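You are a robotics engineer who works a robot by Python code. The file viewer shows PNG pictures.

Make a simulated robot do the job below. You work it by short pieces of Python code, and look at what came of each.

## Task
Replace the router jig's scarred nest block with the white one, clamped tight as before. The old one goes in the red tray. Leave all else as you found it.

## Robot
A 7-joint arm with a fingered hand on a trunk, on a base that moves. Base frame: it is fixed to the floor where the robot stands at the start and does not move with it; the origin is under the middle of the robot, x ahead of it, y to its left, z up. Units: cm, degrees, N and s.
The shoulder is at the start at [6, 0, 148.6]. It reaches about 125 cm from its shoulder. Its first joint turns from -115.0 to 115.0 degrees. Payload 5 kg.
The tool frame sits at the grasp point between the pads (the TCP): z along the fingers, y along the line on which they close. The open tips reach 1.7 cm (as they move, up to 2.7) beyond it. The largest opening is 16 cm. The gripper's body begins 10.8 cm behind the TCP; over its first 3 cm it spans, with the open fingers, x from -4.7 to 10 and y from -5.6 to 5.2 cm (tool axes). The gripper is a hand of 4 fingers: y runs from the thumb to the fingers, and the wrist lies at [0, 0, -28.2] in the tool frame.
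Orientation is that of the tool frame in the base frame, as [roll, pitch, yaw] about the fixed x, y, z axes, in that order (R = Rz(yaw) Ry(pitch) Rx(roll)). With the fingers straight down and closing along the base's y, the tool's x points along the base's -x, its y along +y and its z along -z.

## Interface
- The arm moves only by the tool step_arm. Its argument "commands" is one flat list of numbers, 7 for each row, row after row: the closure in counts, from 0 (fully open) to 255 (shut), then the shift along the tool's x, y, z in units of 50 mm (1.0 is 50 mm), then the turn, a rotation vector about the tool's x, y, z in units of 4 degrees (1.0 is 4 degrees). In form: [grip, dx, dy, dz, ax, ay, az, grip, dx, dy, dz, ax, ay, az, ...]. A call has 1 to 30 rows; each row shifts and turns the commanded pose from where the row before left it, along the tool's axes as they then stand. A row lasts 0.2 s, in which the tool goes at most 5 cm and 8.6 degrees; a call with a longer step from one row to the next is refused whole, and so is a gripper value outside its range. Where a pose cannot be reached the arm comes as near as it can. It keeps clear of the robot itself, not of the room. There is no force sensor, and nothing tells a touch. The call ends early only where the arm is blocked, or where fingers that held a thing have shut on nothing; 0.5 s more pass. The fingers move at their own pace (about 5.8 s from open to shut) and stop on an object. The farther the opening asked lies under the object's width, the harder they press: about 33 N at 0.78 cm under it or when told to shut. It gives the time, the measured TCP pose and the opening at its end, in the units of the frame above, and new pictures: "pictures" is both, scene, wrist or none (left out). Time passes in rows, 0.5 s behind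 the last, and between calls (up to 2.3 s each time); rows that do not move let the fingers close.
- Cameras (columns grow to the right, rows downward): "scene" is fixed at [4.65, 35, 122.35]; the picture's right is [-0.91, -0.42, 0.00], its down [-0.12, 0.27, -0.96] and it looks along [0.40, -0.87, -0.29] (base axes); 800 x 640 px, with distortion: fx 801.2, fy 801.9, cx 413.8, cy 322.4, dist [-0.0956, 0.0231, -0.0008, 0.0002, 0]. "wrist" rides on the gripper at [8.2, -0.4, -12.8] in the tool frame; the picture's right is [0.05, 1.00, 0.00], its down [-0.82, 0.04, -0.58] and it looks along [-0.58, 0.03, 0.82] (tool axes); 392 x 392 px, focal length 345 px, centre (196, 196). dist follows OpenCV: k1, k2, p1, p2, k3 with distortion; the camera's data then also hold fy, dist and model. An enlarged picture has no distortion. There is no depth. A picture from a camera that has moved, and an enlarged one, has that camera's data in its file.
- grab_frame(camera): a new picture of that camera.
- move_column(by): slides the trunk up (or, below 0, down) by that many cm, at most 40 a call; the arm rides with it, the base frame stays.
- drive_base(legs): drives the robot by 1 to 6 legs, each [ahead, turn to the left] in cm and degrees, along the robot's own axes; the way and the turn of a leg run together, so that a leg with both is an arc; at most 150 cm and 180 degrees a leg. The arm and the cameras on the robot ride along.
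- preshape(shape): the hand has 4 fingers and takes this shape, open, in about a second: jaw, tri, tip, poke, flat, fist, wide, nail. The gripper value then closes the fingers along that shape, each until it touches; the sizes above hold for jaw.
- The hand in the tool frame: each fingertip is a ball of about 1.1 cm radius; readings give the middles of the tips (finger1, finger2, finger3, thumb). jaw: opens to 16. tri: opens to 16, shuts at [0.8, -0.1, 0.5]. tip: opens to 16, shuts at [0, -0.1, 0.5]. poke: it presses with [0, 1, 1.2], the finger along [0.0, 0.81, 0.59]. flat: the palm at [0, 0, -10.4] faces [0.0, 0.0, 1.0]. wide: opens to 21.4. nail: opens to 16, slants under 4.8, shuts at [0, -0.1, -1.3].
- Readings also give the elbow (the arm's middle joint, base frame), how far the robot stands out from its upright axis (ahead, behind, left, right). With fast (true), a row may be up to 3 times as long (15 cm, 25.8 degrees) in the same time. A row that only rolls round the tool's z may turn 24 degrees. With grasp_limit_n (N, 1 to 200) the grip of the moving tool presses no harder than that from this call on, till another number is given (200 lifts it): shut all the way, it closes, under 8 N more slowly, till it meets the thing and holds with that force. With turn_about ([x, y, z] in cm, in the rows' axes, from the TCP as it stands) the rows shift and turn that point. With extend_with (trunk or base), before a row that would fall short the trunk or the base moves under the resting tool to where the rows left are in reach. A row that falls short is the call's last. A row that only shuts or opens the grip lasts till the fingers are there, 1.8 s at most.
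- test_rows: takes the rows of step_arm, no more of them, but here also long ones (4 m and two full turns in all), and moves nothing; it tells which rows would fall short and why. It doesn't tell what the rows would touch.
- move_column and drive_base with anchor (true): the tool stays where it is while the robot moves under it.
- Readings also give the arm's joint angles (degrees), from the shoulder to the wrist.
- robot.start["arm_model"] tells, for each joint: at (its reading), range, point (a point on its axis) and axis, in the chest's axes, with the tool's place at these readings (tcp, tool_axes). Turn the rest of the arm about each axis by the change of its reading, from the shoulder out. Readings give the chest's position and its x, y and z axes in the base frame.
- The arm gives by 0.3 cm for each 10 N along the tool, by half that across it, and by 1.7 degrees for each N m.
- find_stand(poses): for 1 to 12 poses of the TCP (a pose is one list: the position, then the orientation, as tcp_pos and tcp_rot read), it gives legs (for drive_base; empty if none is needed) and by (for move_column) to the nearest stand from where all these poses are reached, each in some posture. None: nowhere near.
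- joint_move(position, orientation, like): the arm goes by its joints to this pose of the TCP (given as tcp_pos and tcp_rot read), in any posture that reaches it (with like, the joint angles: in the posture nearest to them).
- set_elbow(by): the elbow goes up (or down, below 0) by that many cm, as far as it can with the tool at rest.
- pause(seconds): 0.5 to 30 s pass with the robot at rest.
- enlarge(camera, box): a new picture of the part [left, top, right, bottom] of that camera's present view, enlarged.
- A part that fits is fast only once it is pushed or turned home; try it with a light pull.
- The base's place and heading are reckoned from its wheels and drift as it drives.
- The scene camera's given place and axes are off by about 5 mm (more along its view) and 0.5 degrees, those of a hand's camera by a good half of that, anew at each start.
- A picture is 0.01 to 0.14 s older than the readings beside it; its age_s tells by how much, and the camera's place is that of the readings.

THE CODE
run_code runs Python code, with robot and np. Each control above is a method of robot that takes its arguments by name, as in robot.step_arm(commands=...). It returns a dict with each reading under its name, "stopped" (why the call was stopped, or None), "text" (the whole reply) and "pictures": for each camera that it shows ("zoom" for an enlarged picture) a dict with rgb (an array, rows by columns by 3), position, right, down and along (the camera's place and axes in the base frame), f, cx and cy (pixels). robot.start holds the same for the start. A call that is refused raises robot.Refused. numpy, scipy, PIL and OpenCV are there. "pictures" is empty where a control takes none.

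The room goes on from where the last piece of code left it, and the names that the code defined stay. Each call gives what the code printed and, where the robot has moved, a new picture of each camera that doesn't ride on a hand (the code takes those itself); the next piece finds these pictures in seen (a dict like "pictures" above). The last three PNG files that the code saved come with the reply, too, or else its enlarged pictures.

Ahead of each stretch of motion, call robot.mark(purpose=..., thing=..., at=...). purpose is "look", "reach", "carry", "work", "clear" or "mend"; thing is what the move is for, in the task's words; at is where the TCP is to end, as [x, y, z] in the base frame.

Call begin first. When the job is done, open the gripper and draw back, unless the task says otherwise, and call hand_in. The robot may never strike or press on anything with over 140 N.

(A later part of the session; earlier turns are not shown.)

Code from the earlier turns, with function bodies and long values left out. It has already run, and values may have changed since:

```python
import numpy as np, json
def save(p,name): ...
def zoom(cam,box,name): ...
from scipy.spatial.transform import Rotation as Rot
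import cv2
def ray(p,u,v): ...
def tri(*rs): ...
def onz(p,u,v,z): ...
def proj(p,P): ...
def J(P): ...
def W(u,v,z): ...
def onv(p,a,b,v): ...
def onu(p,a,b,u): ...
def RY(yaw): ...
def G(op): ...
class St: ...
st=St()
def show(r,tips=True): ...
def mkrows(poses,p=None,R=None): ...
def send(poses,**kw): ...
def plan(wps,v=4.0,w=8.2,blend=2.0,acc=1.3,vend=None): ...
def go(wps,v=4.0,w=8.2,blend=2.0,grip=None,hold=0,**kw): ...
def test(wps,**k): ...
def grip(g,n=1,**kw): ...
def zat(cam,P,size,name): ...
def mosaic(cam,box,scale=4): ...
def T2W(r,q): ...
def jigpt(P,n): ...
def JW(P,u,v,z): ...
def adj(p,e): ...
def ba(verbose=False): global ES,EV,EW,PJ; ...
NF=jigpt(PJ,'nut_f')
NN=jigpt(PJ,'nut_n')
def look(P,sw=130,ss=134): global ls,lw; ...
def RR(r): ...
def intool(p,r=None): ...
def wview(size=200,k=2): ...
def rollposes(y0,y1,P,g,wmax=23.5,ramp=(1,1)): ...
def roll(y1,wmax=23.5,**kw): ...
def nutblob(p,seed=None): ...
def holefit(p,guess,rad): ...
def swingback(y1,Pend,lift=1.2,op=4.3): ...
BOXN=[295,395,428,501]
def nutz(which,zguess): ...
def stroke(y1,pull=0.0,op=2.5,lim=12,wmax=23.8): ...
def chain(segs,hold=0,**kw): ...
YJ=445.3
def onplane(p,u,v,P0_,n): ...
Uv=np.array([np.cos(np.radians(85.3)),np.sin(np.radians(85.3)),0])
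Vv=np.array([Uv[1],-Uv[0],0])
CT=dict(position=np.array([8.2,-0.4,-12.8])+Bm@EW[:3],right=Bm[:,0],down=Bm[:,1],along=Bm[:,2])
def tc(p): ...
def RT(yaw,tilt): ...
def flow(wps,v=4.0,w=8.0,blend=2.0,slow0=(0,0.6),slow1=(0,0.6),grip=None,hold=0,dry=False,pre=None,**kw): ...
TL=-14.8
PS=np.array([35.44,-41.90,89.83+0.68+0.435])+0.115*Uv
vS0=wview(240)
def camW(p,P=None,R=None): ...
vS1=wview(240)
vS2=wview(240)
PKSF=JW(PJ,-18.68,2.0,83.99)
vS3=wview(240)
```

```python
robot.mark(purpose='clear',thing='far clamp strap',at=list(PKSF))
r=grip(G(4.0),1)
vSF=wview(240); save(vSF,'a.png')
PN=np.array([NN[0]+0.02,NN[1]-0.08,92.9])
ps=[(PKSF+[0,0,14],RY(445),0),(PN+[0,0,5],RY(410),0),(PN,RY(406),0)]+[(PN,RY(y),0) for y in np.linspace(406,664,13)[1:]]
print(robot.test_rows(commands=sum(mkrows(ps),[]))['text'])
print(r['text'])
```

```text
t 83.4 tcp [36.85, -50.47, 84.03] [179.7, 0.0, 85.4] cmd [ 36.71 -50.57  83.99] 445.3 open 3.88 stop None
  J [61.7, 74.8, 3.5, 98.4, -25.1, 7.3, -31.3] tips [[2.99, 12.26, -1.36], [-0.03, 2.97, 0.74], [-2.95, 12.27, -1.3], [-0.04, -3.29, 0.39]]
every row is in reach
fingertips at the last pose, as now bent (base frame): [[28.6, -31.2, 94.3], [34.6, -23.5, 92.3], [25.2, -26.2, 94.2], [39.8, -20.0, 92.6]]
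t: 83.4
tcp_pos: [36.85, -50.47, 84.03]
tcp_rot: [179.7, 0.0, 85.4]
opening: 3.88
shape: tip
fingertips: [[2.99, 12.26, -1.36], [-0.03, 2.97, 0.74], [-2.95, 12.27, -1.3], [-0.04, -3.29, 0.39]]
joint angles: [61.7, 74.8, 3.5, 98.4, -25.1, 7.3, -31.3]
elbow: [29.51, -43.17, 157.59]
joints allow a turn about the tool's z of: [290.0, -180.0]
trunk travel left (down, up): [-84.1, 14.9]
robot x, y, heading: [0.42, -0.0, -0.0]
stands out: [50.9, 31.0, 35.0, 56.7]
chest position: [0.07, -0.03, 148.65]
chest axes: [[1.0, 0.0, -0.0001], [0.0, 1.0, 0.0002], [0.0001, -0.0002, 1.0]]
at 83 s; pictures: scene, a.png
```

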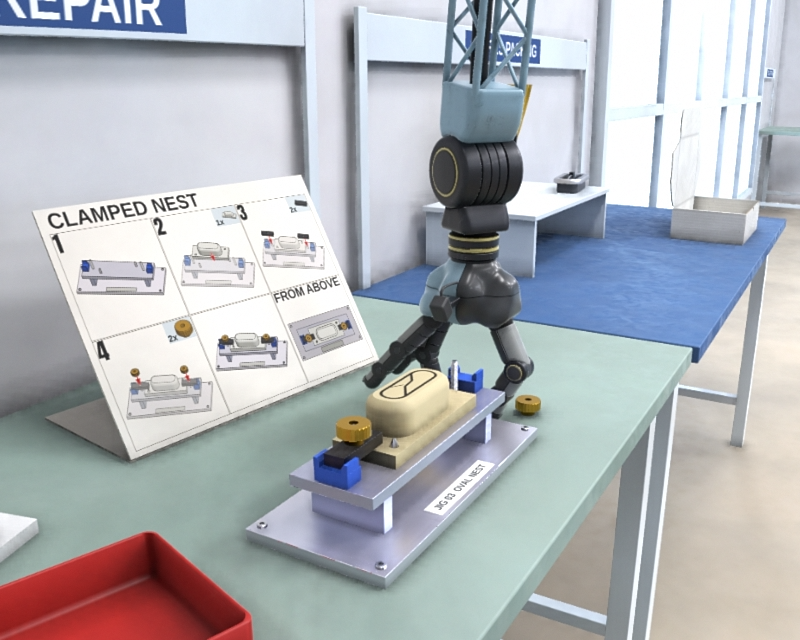

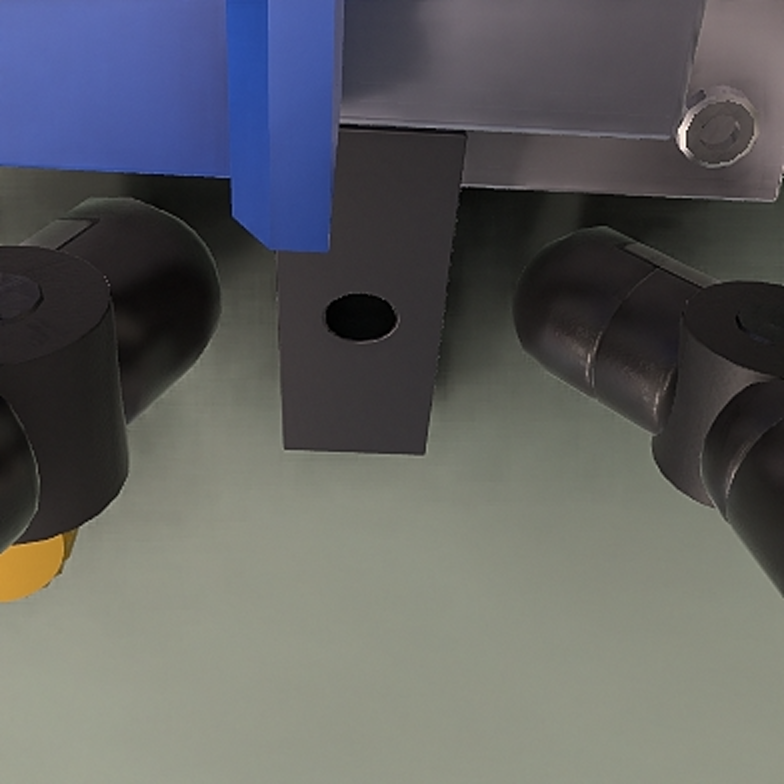

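```python
robot.mark(purpose='reach',thing='near thumb nut of the jig',at=[NN[0],NN[1],93.0])
r=flow([(np.array([PKSF[0],PKSF[1]-0.3,97.5]),YJ,0),(np.array([PN[0],PN[1],97.5]),408,0),(np.array([PN[0],PN[1],95.5]),406,0)],blend=[3,2],slow0=(0.5,0.8),slow1=(0,0.7),grip=G(4.4))
r=robot.move_column(by=-12.5,anchor=True); st.last=r; print(r['text'])
v=wview(240); save(v,'a.png'); h=holefit(v,(372,215),28); print(h, proj(camW(v),NN))
```

```text
t 87.0 tcp [37.21, -21.82, 95.46] [179.7, -0.1, 46.2] cmd [ 37.08 -21.9   95.5 ] 406.0 open 4.26 stop None
  J [37.1, 60.6, 2.0, 134.4, 6.5, -15.2, 1.3] tips [[3.02, 12.47, -1.53], [0.02, 3.23, 0.66], [-2.97, 12.43, -1.5], [-0.02, -3.47, 0.42]]
t: 89.5
tcp_pos: [37.03, -21.83, 95.63]
tcp_rot: [179.8, 0.0, 45.8]
opening: 4.26
shape: tip
fingertips: [[3.02, 12.47, -1.53], [0.02, 3.23, 0.66], [-2.97, 12.43, -1.5], [-0.02, -3.47, 0.42]]
joint angles: [36.1, 42.3, 1.0, 141.7, 9.1, -4.3, -0.2]
elbow: [36.15, -21.65, 170.22]
trunk travel left (down, up): [-71.6, 27.4]
robot x, y, heading: [0.42, -0.0, -0.0]
stands out: [50.0, 31.0, 35.0, 35.0]
chest position: [0.03, -0.04, 136.11]
chest axes: [[1.0, 0.0, 0.0], [0.0, 1.0, 0.0], [0.0, 0.0, 1.0]]
[366.04 219.2 ] [372.32 215.35]
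at 89 s; pictures: scene, a.png
```

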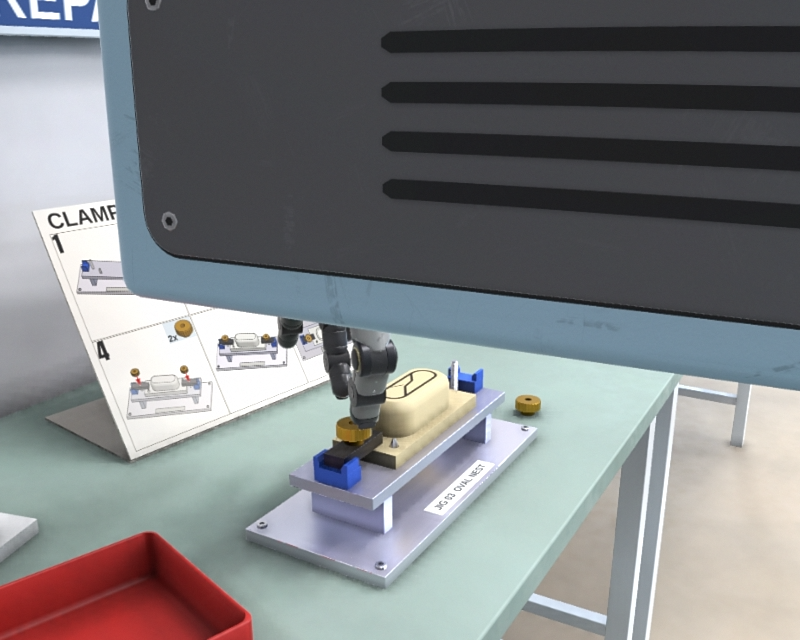

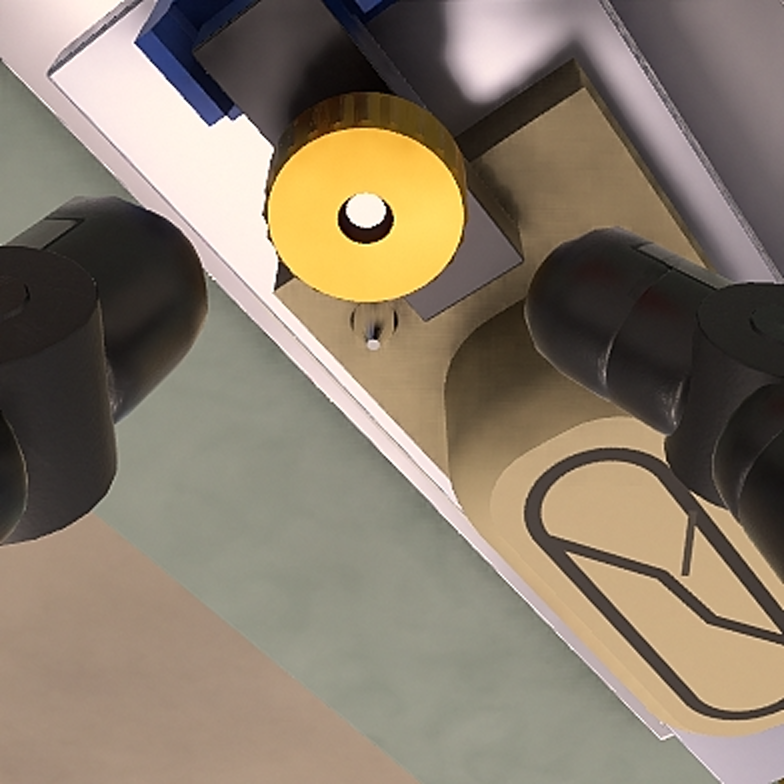

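```python
PN=np.array([37.02,-21.86,92.88])
r=flow([(PN,406,0)],v=1.0,slow0=(0,0.6),slow1=(0,0.4))
v=wview(); h=holefit(v,(363,294),39); print(h); save(v,'a.png')
if h is not None and np.linalg.norm(h-[363,294])<13:
    robot.mark(purpose='work',thing='near thumb nut: unscrew',at=[NN[0],NN[1],93.0])
    r=grip(G(2.2),1,grasp_limit_n=30); vN0=wview(); save(vN0,'a.png')
    ps=[(PN,RY(y),st.g) for y in (408,412,418,426)]+rollposes(426,664,PN,st.g,20,(1,1)); st.yaw=664
    r=send(ps); show(r)
    vN1=wview(); save(vN1,'b.png'); print(holefit(vN1,(363,294),39))
    z,dx,p=nutz('n',0.09); print(z,dx); save(p,'c.png')
```

```text
t 90.5 tcp [37.13, -21.85, 92.88] [179.8, 0.0, 45.8] cmd [ 37.02 -21.86  92.88] 406.0 open 4.26 stop None
  J [36.5, 46.3, 1.5, 140.6, 9.0, -7.2, -0.1] tips [[3.02, 12.47, -1.53], [0.02, 3.23, 0.66], [-2.97, 12.43, -1.5], [-0.02, -3.47, 0.42]]
None
at 90 s; pictures: scene, a.png
```

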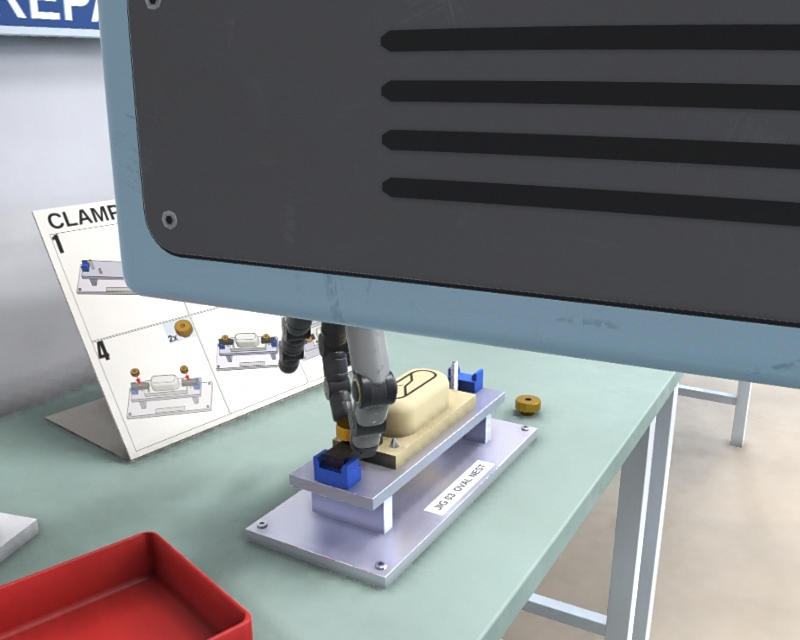

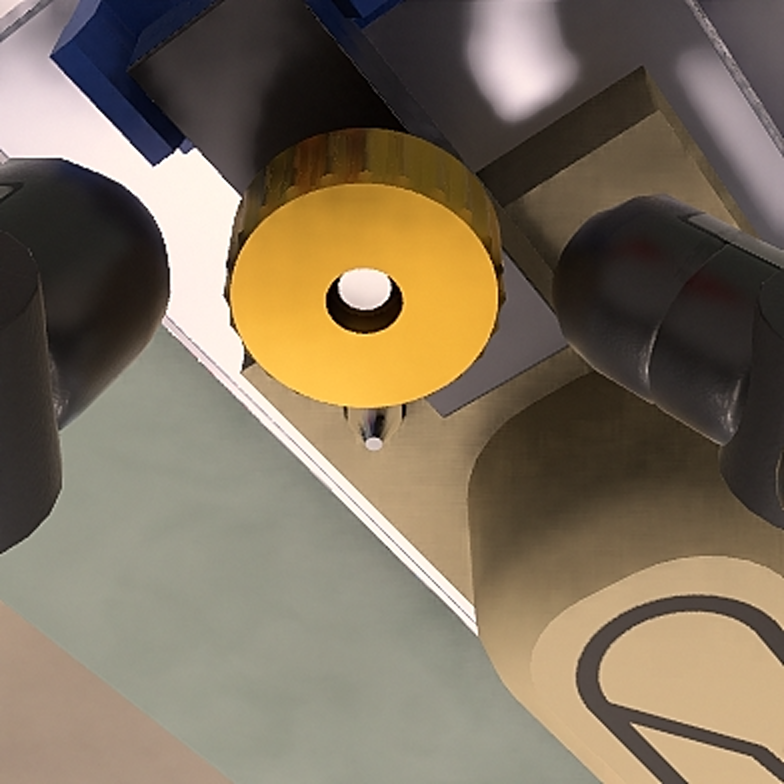

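```python
def holefit(p,guess,rad):
    im=cv2.GaussianBlur(np.asarray(p['rgb']).astype('float32'),(0,0),0.8); u,v=int(guess[0]),int(guess[1])
    ref=np.median(np.r_[im[v-3:v+4,u+int(1.6*rad):u+int(2.1*rad)].reshape(-1,3),im[v-3:v+4,u-int(2.1*rad):u-int(1.6*rad)].reshape(-1,3)],0)
    for th in (16,24,34,48):
        m=(np.linalg.norm(im-ref,axis=2)<th).astype('uint8')
        n,lab,stt,cen=cv2.connectedComponentsWithStats(1-m,connectivity=4)
        for k in range(1,n):
            if 1.7*rad<stt[k,2]<2.35*rad and stt[k,3]<2.2*rad and np.linalg.norm(cen[k]-guess)<2*rad:
                c=max(cv2.findContours((lab==k).astype('uint8'),cv2.RETR_EXTERNAL,cv2.CHAIN_APPROX_NONE)[0],key=len); M=cv2.moments(cv2.convexHull(c))
                return np.array([M['m10']/M['m00']+.5,M['m01']/M['m00']+.5])
    return None
print(holefit(v,(363,294),39))
robot.mark(purpose='work',thing='near thumb nut: unscrew',at=[NN[0],NN[1],93.0])
r=grip(G(2.2),1,grasp_limit_n=30); vN0=wview(); save(vN0,'a.png')
Z=np.array([0,0,1.])
ps=[(PN+Z*d,RY(y),st.g) for y,d in ((408,0),(412,.02),(418,.05),(426,.08))]+rollposes(426,664,PN+Z*.08,st.g,20,(1,1)); st.yaw=664
r=send(ps); show(r)
vN1=wview(); save(vN1,'b.png'); print(holefit(vN1,(363,294),39))
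z,dx,p=nutz('n',0.09); print(z,dx); save(p,'c.png')
```

```text
[364.57 301.85]
t 92.5 tcp [37.12, -21.78, 92.95] [179.8, -0.1, 45.8] cmd [ 37.02 -21.86  92.88] 406.0 open 2.63 stop None
  J [36.6, 46.5, 1.6, 140.6, 8.9, -7.4, -0.1] tips [[3.03, 9.8, 0.36], [0.01, 2.3, 0.65], [-3.01, 9.69, 0.33], [0.01, -2.52, 0.46]]
t 96.6 tcp [37.13, -21.84, 93.0] [-179.8, 0.0, -55.8] cmd [ 37.02 -21.86  92.96] 664 open 2.64 stop None
  J [-3.2, 57.6, -39.5, 140.5, -73.2, -34.3, -164.8] tips [[3.04, 9.44, 0.43], [0.01, 2.3, 0.65], [-3.02, 9.52, 0.42], [0.01, -2.52, 0.46]]
[363.2  306.01]
0.08959742089314743 0.09158140694745498
at 97 s; pictures: scene, a.png, b.png, c.png
```

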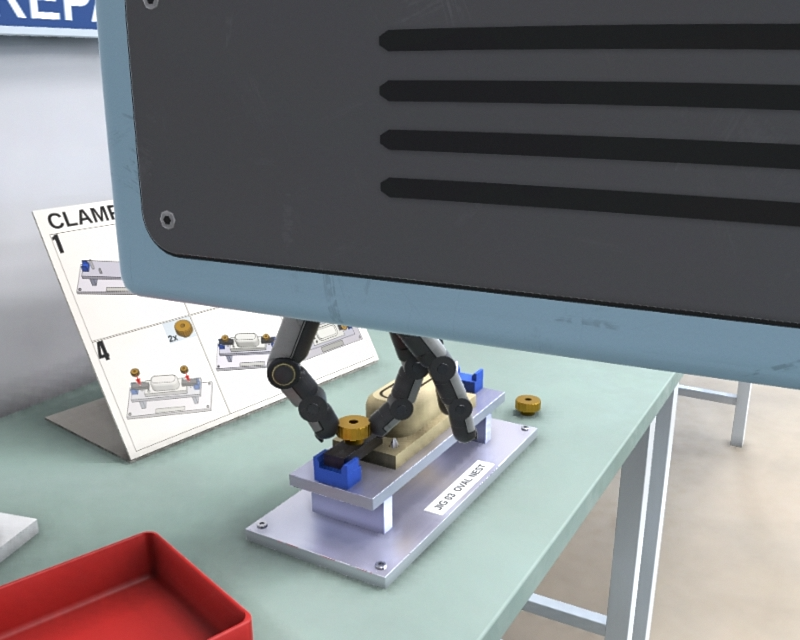

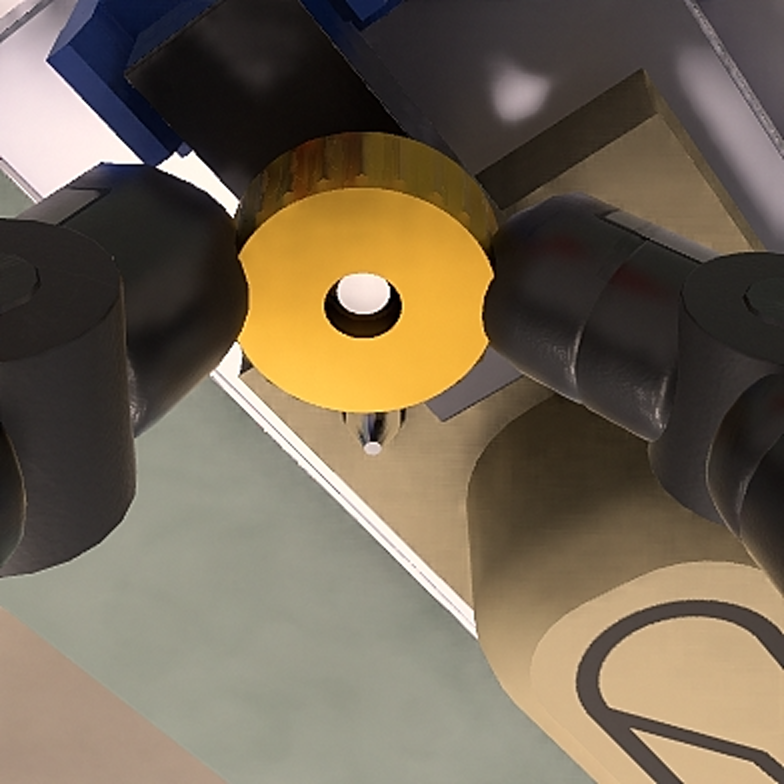

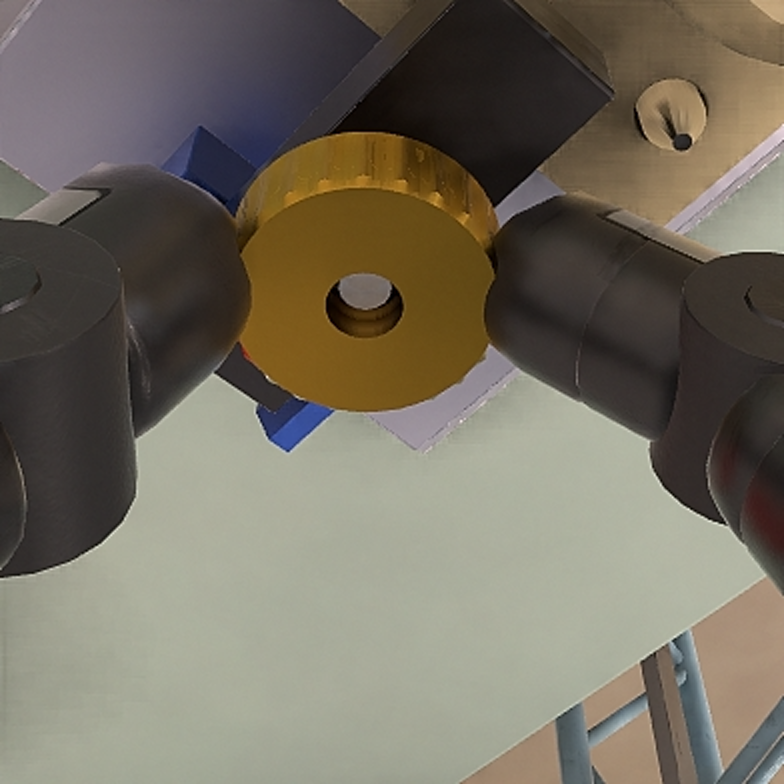

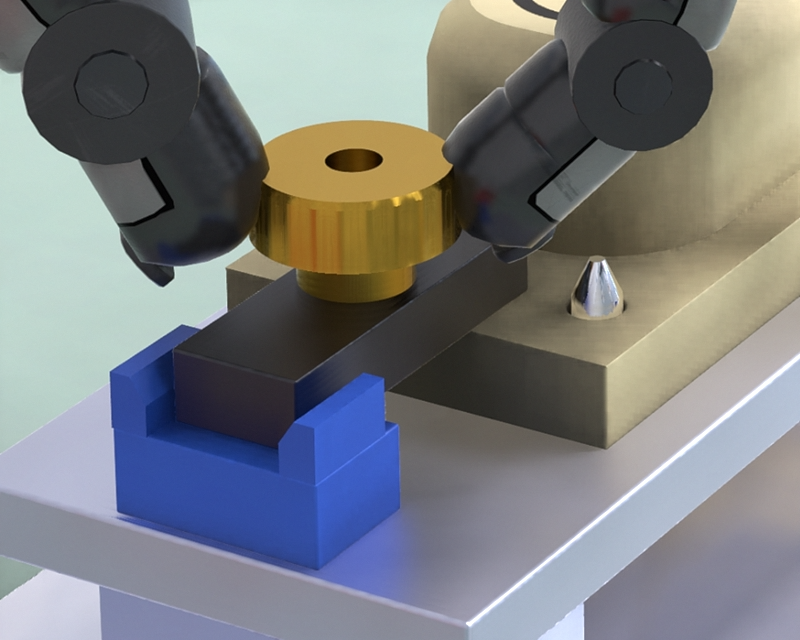

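```python
rise=z; PN=np.array([37.0,-21.86,92.94])
for i in range(6):
    r=swingback(406,PN+[0,0,rise],lift=max(0.6,1.35-rise)); h0=holefit(wview(),(363,294),39); print('  back',r['joint angles'],r['tcp_pos'],h0)
    if h0 is None or np.linalg.norm(h0-[363,296])>20: print('off centre'); v=wview(); break
    r=stroke(664,0.1,op=2.6,lim=11); z,dx,p=nutz('n',rise+0.09); v=wview(); print(i,r['t'],r['opening'],r['tcp_pos'],r['joint angles'],z,dx,holefit(v,(362,294),39))
    if z is None or abs(z-rise-0.0896)>0.02 or abs(dx)>1.5: break
    rise=z
save(p,'b.png'); save(v,'a.png')
```

```text
back [34.4, 46.1, -0.6, 140.6, -2.5, -6.8, 11.9] [36.98, -21.84, 93.11] [366.45 290.13]
0 105.8 2.87 [36.91, -21.81, 93.28] [-5.5, 58.8, -42.0, 140.4, -74.7, -36.4, -162.5] 0.17846570297581874 0.09349719145382096 [363.53 296.8 ]
  back [32.9, 45.9, -2.2, 140.5, -14.0, -6.5, 23.5] [36.95, -21.78, 93.29] [361.   294.66]
1 114.7 2.78 [36.99, -21.89, 93.47] [-8.5, 61.2, -45.1, 140.6, -74.6, -39.9, -161.3] 0.2675804734720935 0.12047374998417126 [357.14 294.07]
  back [30.4, 46.0, -4.8, 140.7, -26.5, -7.7, 36.6] [36.99, -21.83, 93.31] [361.76 291.84]
2 123.5 2.86 [36.96, -21.75, 93.47] [-11.4, 63.7, -48.1, 140.6, -75.0, -43.7, -159.2] 0.35551230454635296 -0.06824305029209654 [362.24 293.01]
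  back [27.6, 46.1, -7.6, 140.7, -40.1, -8.7, 51.3] [37.08, -21.72, 93.45] [361.14 301.42]
3 132.9 2.79 [37.0, -21.9, 93.5] [-14.3, 66.9, -51.5, 140.7, -74.9, -48.2, -157.8] 0.4458362360019197 0.008380737911977576 [357.45 298.43]
  back [22.8, 46.6, -12.7, 140.7, -54.9, -11.3, 67.0] [37.0, -21.85, 93.49] [367.13 296.35]
4 142.1 2.91 [37.03, -21.84, 93.71] [-16.6, 69.4, -54.1, 140.8, -74.8, -51.8, -157.0] 0.6866537753999032 -0.9839374935363594 [361.74 290.46]
at 142 s; pictures: scene, b.png, a.png
```

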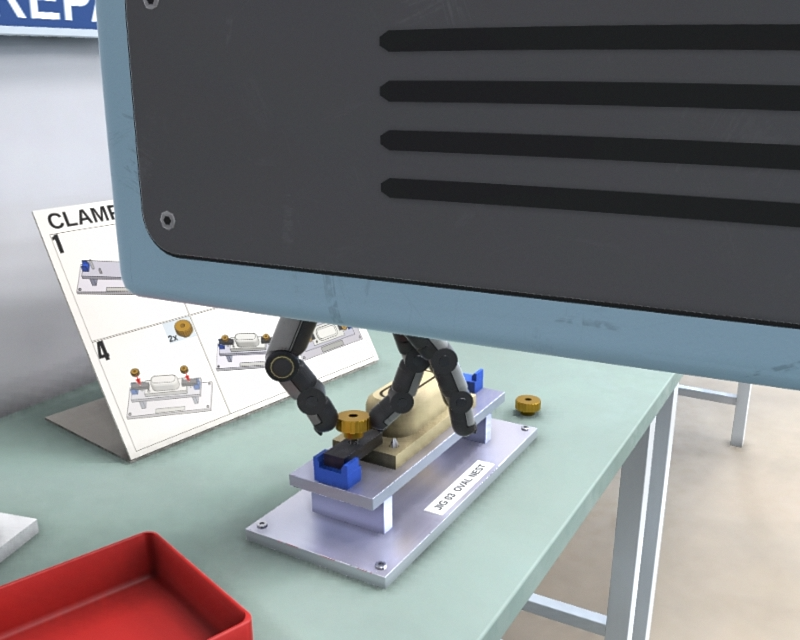

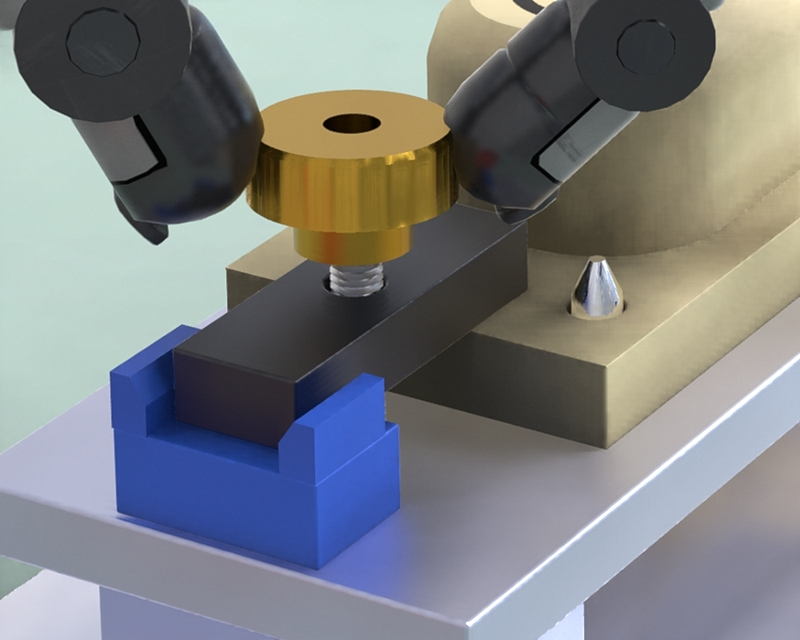

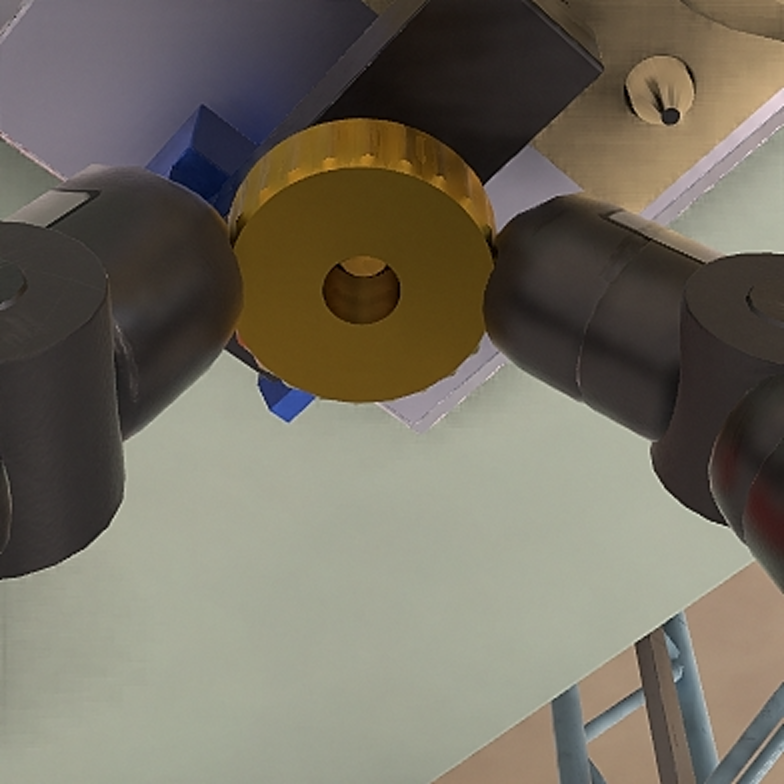

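```python
PKNN=np.array([51.5,-26.0,84.03])
robot.mark(purpose='carry',thing='near thumb nut to the bench',at=list(PKNN))
r=flow([(np.array([PN[0],PN[1],97.4]),664,0),(np.array([PKNN[0],PKNN[1],96.0]),540,0),(PKNN,535,0)],blend=[2.0,2.5],slow0=(1.2,0.4),slow1=(0.6,0.3))
v=wview(); print(holefit(v,(362,291),39)); save(v,'a.png'); ls=adj(zat('scene',PKNN,134,'b.png'),ES)
sN2=adj(zoom('scene',BOXN,'c.png'),ES)
```

```text
t 147.7 tcp [51.64, -25.94, 84.09] [-179.9, 0.2, 175.1] cmd [ 51.5  -26.    84.03] 535.0 open 2.94 stop None
  J [-11.8, 76.7, -47.1, 117.1, -82.0, -45.9, -8.6] tips [[2.99, 9.5, 0.59], [0.03, 2.2, 0.59], [-2.95, 9.33, 0.47], [-0.05, -2.7, 0.3]]
[354.27 293.75]
at 148 s; pictures: scene, a.png, b.png, c.png
```

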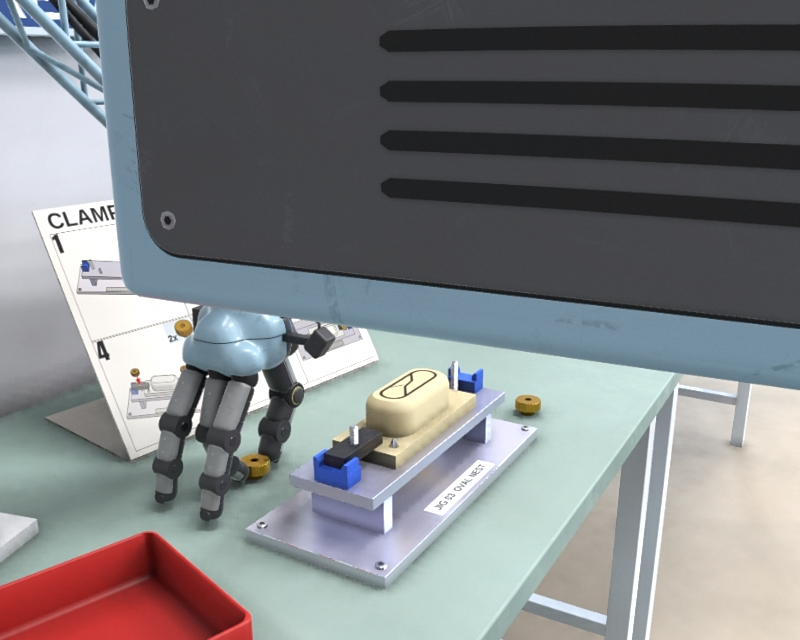

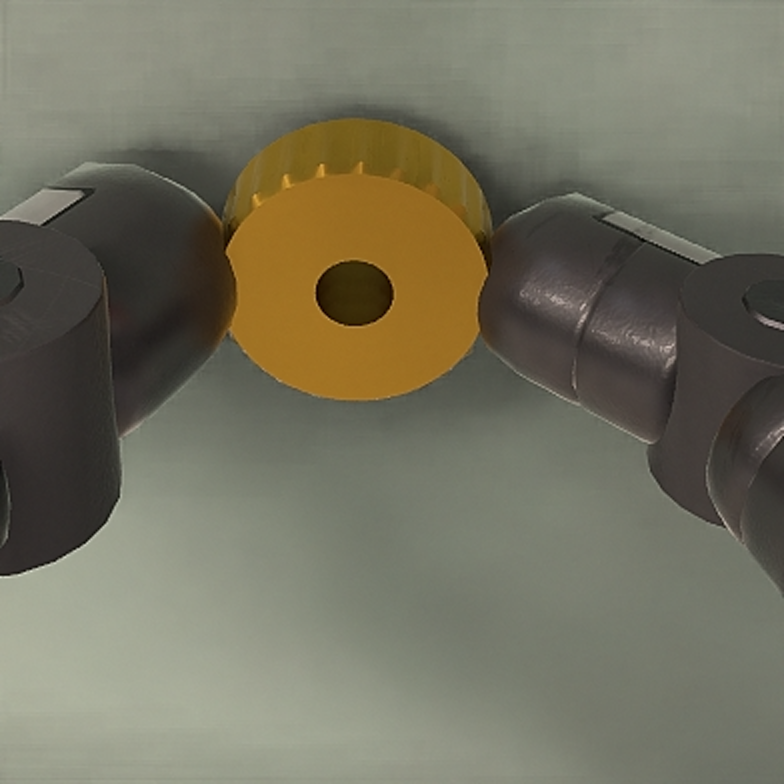

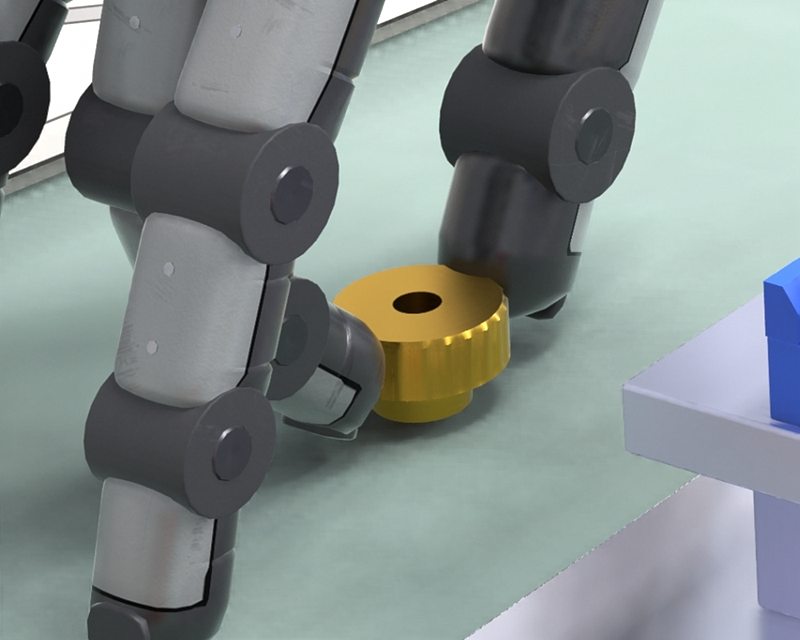

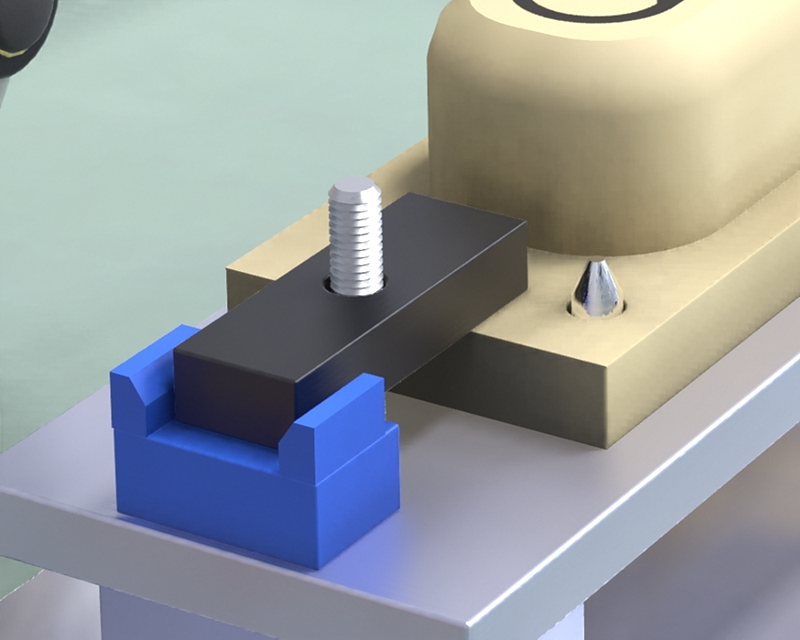

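```python
robot.mark(purpose='clear',thing='near thumb nut',at=list(PKNN))
r=grip(G(4.0),1); vNN=wview(); print(holefit(vNN,(362,291),39))
PS_N=np.array([NN[0],NN[1],90.95])-0.115*Uv
robot.mark(purpose='reach',thing='near clamp strap',at=list(PS_N))
r=flow([(np.array([PKNN[0],PKNN[1],95.5]),520,0),(np.array([PS_N[0],PS_N[1],96.5]),YJ,14.8),(PS_N,YJ,14.8)],blend=[2.5,1.6],slow0=(0.5,0.7),slow1=(0.3,0.5))
vS0=wview(240); save(vS0,'a.png'); sN3=adj(zoom('scene',BOXN,'c.png'),ES)
print(proj(camW(vS0,PS_N),[[NN[0],NN[1],92.59],[NN[0],NN[1],91.0]]))
```

```text
t 149.2 tcp [51.48, -25.95, 84.08] [-179.9, 0.2, 175.1] cmd [ 51.5  -26.    84.03] 535.0 open 4.1 stop None
  J [-11.8, 76.8, -47.0, 117.2, -81.8, -45.9, -8.8] tips [[2.99, 11.84, -1.01], [0.08, 3.02, 0.62], [-3.02, 11.81, -1.0], [0.01, -3.18, 0.41]]
[357.78 304.59]
t 153.3 tcp [37.01, -21.94, 91.09] [179.9, -14.8, 85.5] cmd [ 37.05 -21.94  90.95] 445.3 open 3.8 stop None
  J [-3.4, 70.6, -49.8, 134.0, -85.1, -60.7, 61.2] tips [[2.95, 12.45, -1.43], [0.03, 3.11, 0.69], [-3.06, 12.38, -1.49], [-0.01, -3.22, 0.45]]
[[367.   344.81]
 [368.14 304.61]]
at 153 s; pictures: scene, a.png, c.png
```

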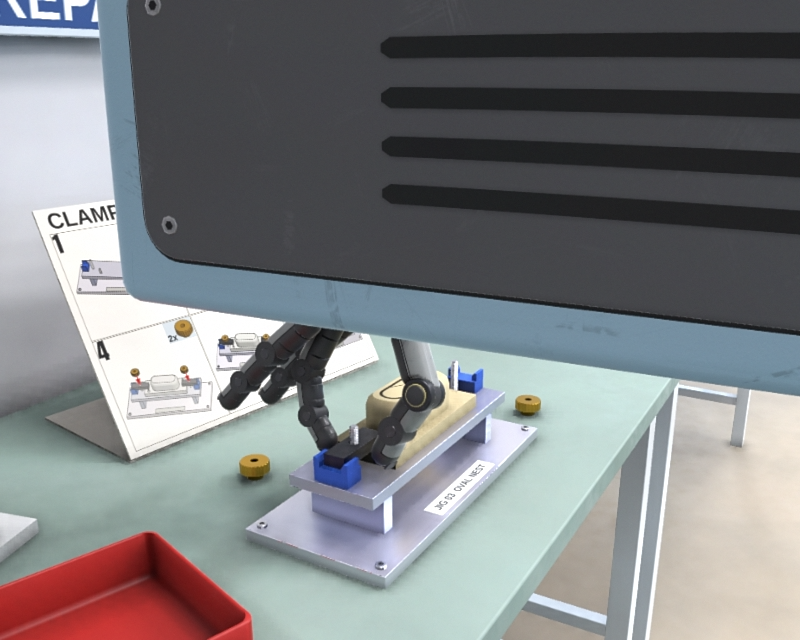

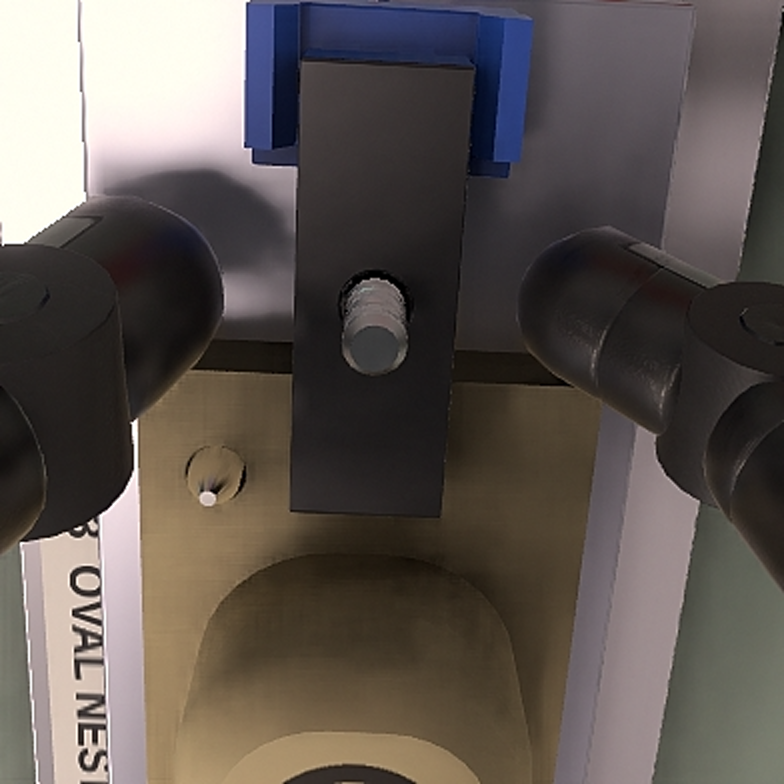

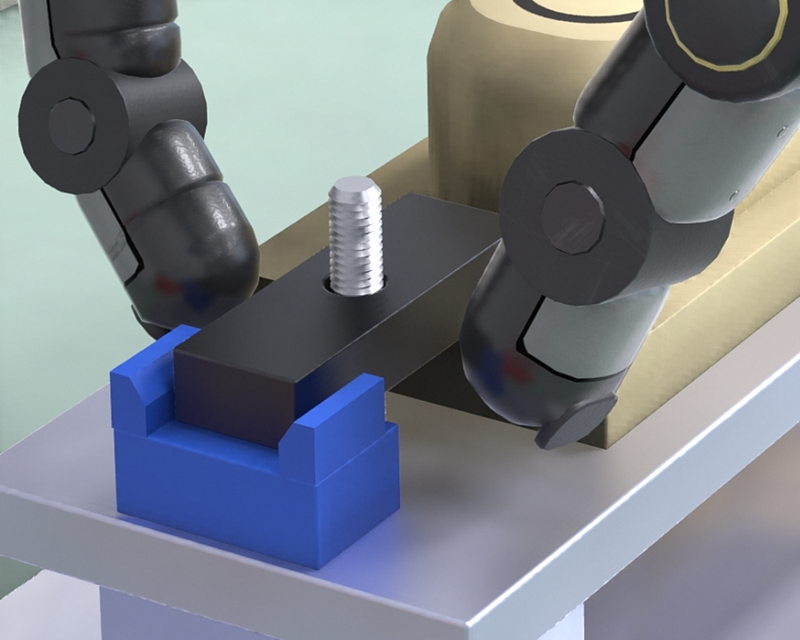

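```python
PS_N=PS_N+0.1*Vv-[0,0,0.03]
r=send([(PS_N,st.R,G(1.3))]*2,grasp_limit_n=12); show(r)
vSN1=wview(240); save(vSN1,'a.png')
assert 1.65<r['opening']<2.25
PKSN=JW(PJ,18.62,-0.5,84.0); print(PKSN)
robot.mark(purpose='carry',thing='near clamp strap to the base plate edge',at=list(PKSN))
r=flow([(PS_N+[0,0,4.8],YJ,14.8),(JW(PJ,18.9,-0.5,94.8),YJ,3),(JW(PJ,18.62,-0.5,86),YJ,0),(PKSN,YJ,0)],v=3,blend=[1.3,2.0,1.0],slow0=(2.6,0.45),slow1=(0.6,0.3))
vS3=wview(240); save(vS3,'b.png'); ls=adj(zat('scene',PKSN,200,'c.png'),ES)
```

```text
t 154.2 tcp [36.97, -21.88, 91.05] [179.9, -14.7, 85.5] cmd [ 37.15 -21.94  90.92] 445.3 open 1.77 stop None
  J [-3.6, 70.5, -49.7, 133.9, -85.1, -60.7, 61.4] tips [[3.03, 12.31, -1.48], [-0.01, 1.98, 0.7], [-3.06, 12.38, -1.49], [0.03, -2.29, 0.48]]
[ 37.26 -13.19  84.  ]
t 158.2 tcp [37.21, -13.02, 84.14] [179.9, -0.3, 85.1] cmd [ 37.26 -13.19  84.  ] 445.3 open 1.84 stop None
  J [-24.1, 77.9, -41.5, 139.7, -56.9, -51.0, 62.6] tips [[2.98, 9.52, 0.38], [-0.02, 1.95, 0.59], [-3.05, 9.93, 0.33], [0.04, -2.08, 0.43]]
at 158 s; pictures: scene, a.png, b.png, c.png
```

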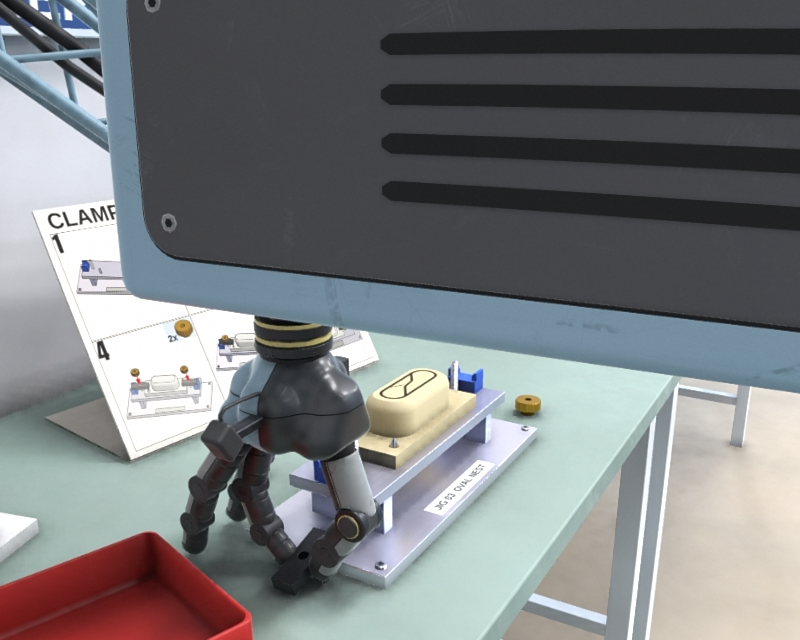

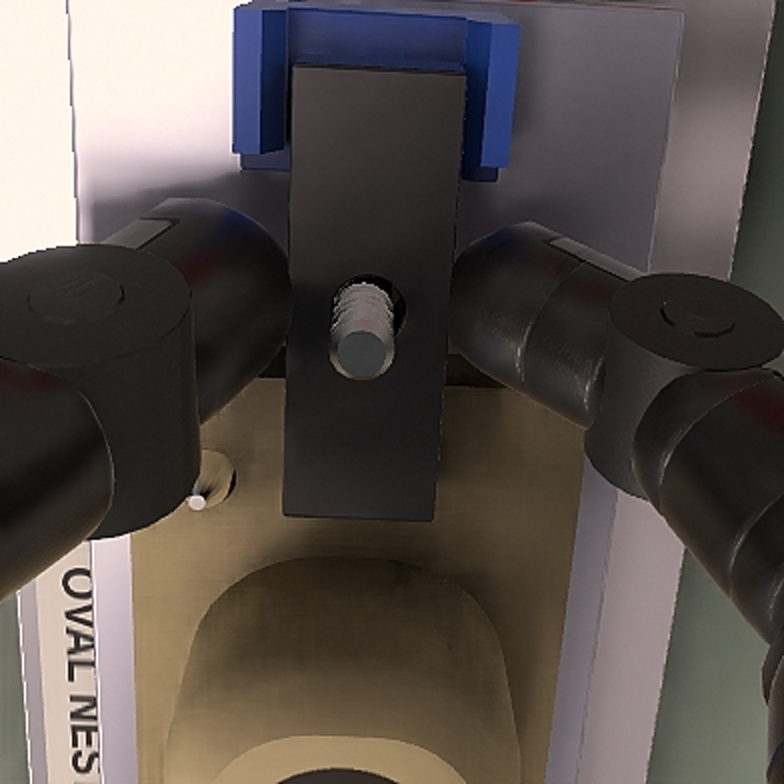

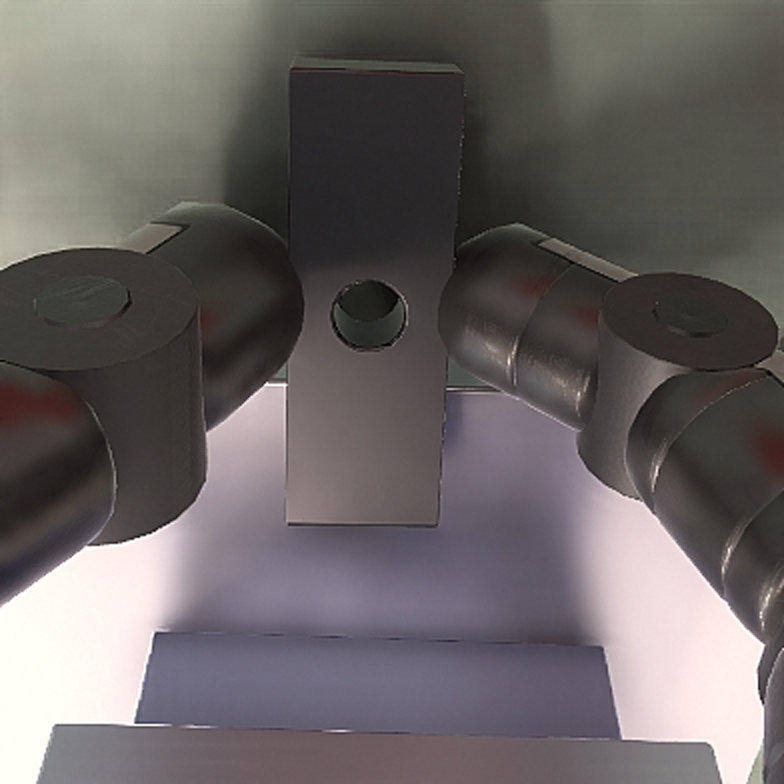

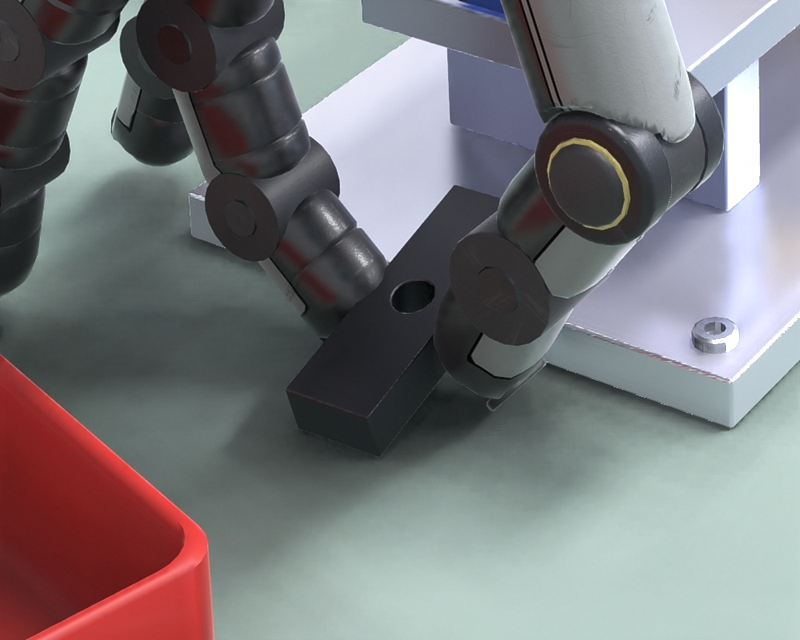

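```python
robot.mark(purpose='clear',thing='near clamp strap',at=list(PKSN+[0,0,12.5]))
r=grip(G(3.6),1); vSN=wview(240); sSN=adj(zat('scene',PKSN,134,'c.png'),ES)
r=robot.move_column(by=12.6); st.last=r; st.p=st.p+[0,0,12.6]; show(r)
PB=JW(PJ,0.2,0,92.1)
robot.mark(purpose='reach',thing='scarred nest block',at=list(PB))
r=robot.preshape(shape='jaw'); st.g=0.; st.last=r; show(r)
r=flow([(PB+[0,0,5],YJ,0),(PB,YJ,0)],v=2.5,blend=2.5,slow0=(0,0.8),slow1=(0.3,0.5),grip=G(7.5))
mB0=mosaic('wrist',[0,0,392,392],2); save(mB0,'a.png'); sB0=adj(zoom('scene',[280,330,540,540],'b.png'),ES)
```

```text
t 159.9 tcp [37.36, -13.1, 84.19] [179.9, -0.3, 85.1] cmd [ 37.26 -13.19  84.  ] 445.3 open 3.58 stop None
  J [-24.1, 78.0, -41.4, 139.6, -56.8, -51.1, 62.6] tips [[2.96, 12.3, -1.33], [0.04, 2.83, 0.57], [-3.0, 12.29, -1.33], [-0.01, -3.1, 0.48]]
t 162.1 tcp [37.46, -13.07, 96.69] [179.9, -0.3, 85.1] cmd [ 37.26 -13.19  96.6 ] 445.3 open 3.58 stop None
  J [-24.0, 78.2, -41.4, 139.4, -56.6, -51.0, 62.6] tips [[2.98, 12.52, -1.52], [0.04, 2.83, 0.57], [-3.0, 12.5, -1.5], [-0.01, -3.1, 0.48]]
t 163.0 tcp [37.43, -13.07, 96.74] [179.9, -0.3, 85.1] cmd [ 37.26 -13.19  96.6 ] 445.3 open 15.96 stop None
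  J [-24.0, 78.2, -41.4, 139.4, -56.7, -51.0, 62.6] tips [[3.06, 9.04, 0.63], [0.07, 8.76, 0.69], [-2.99, 9.22, 0.58], [0.0, -8.9, 0.54]]
t 165.7 tcp [36.29, -31.49, 92.05] [179.7, 0.0, 85.4] cmd [ 36.26 -31.59  92.1 ] 445.3 open 7.35 stop None
  J [-3.5, 87.4, -48.4, 125.1, -65.0, -55.5, 56.2] tips [[2.98, 4.71, 0.66], [0.02, 4.66, 0.57], [-2.98, 4.69, 0.59], [-0.1, -5.01, 0.41]]
at 166 s; pictures: scene, c.png, a.png, b.png
```

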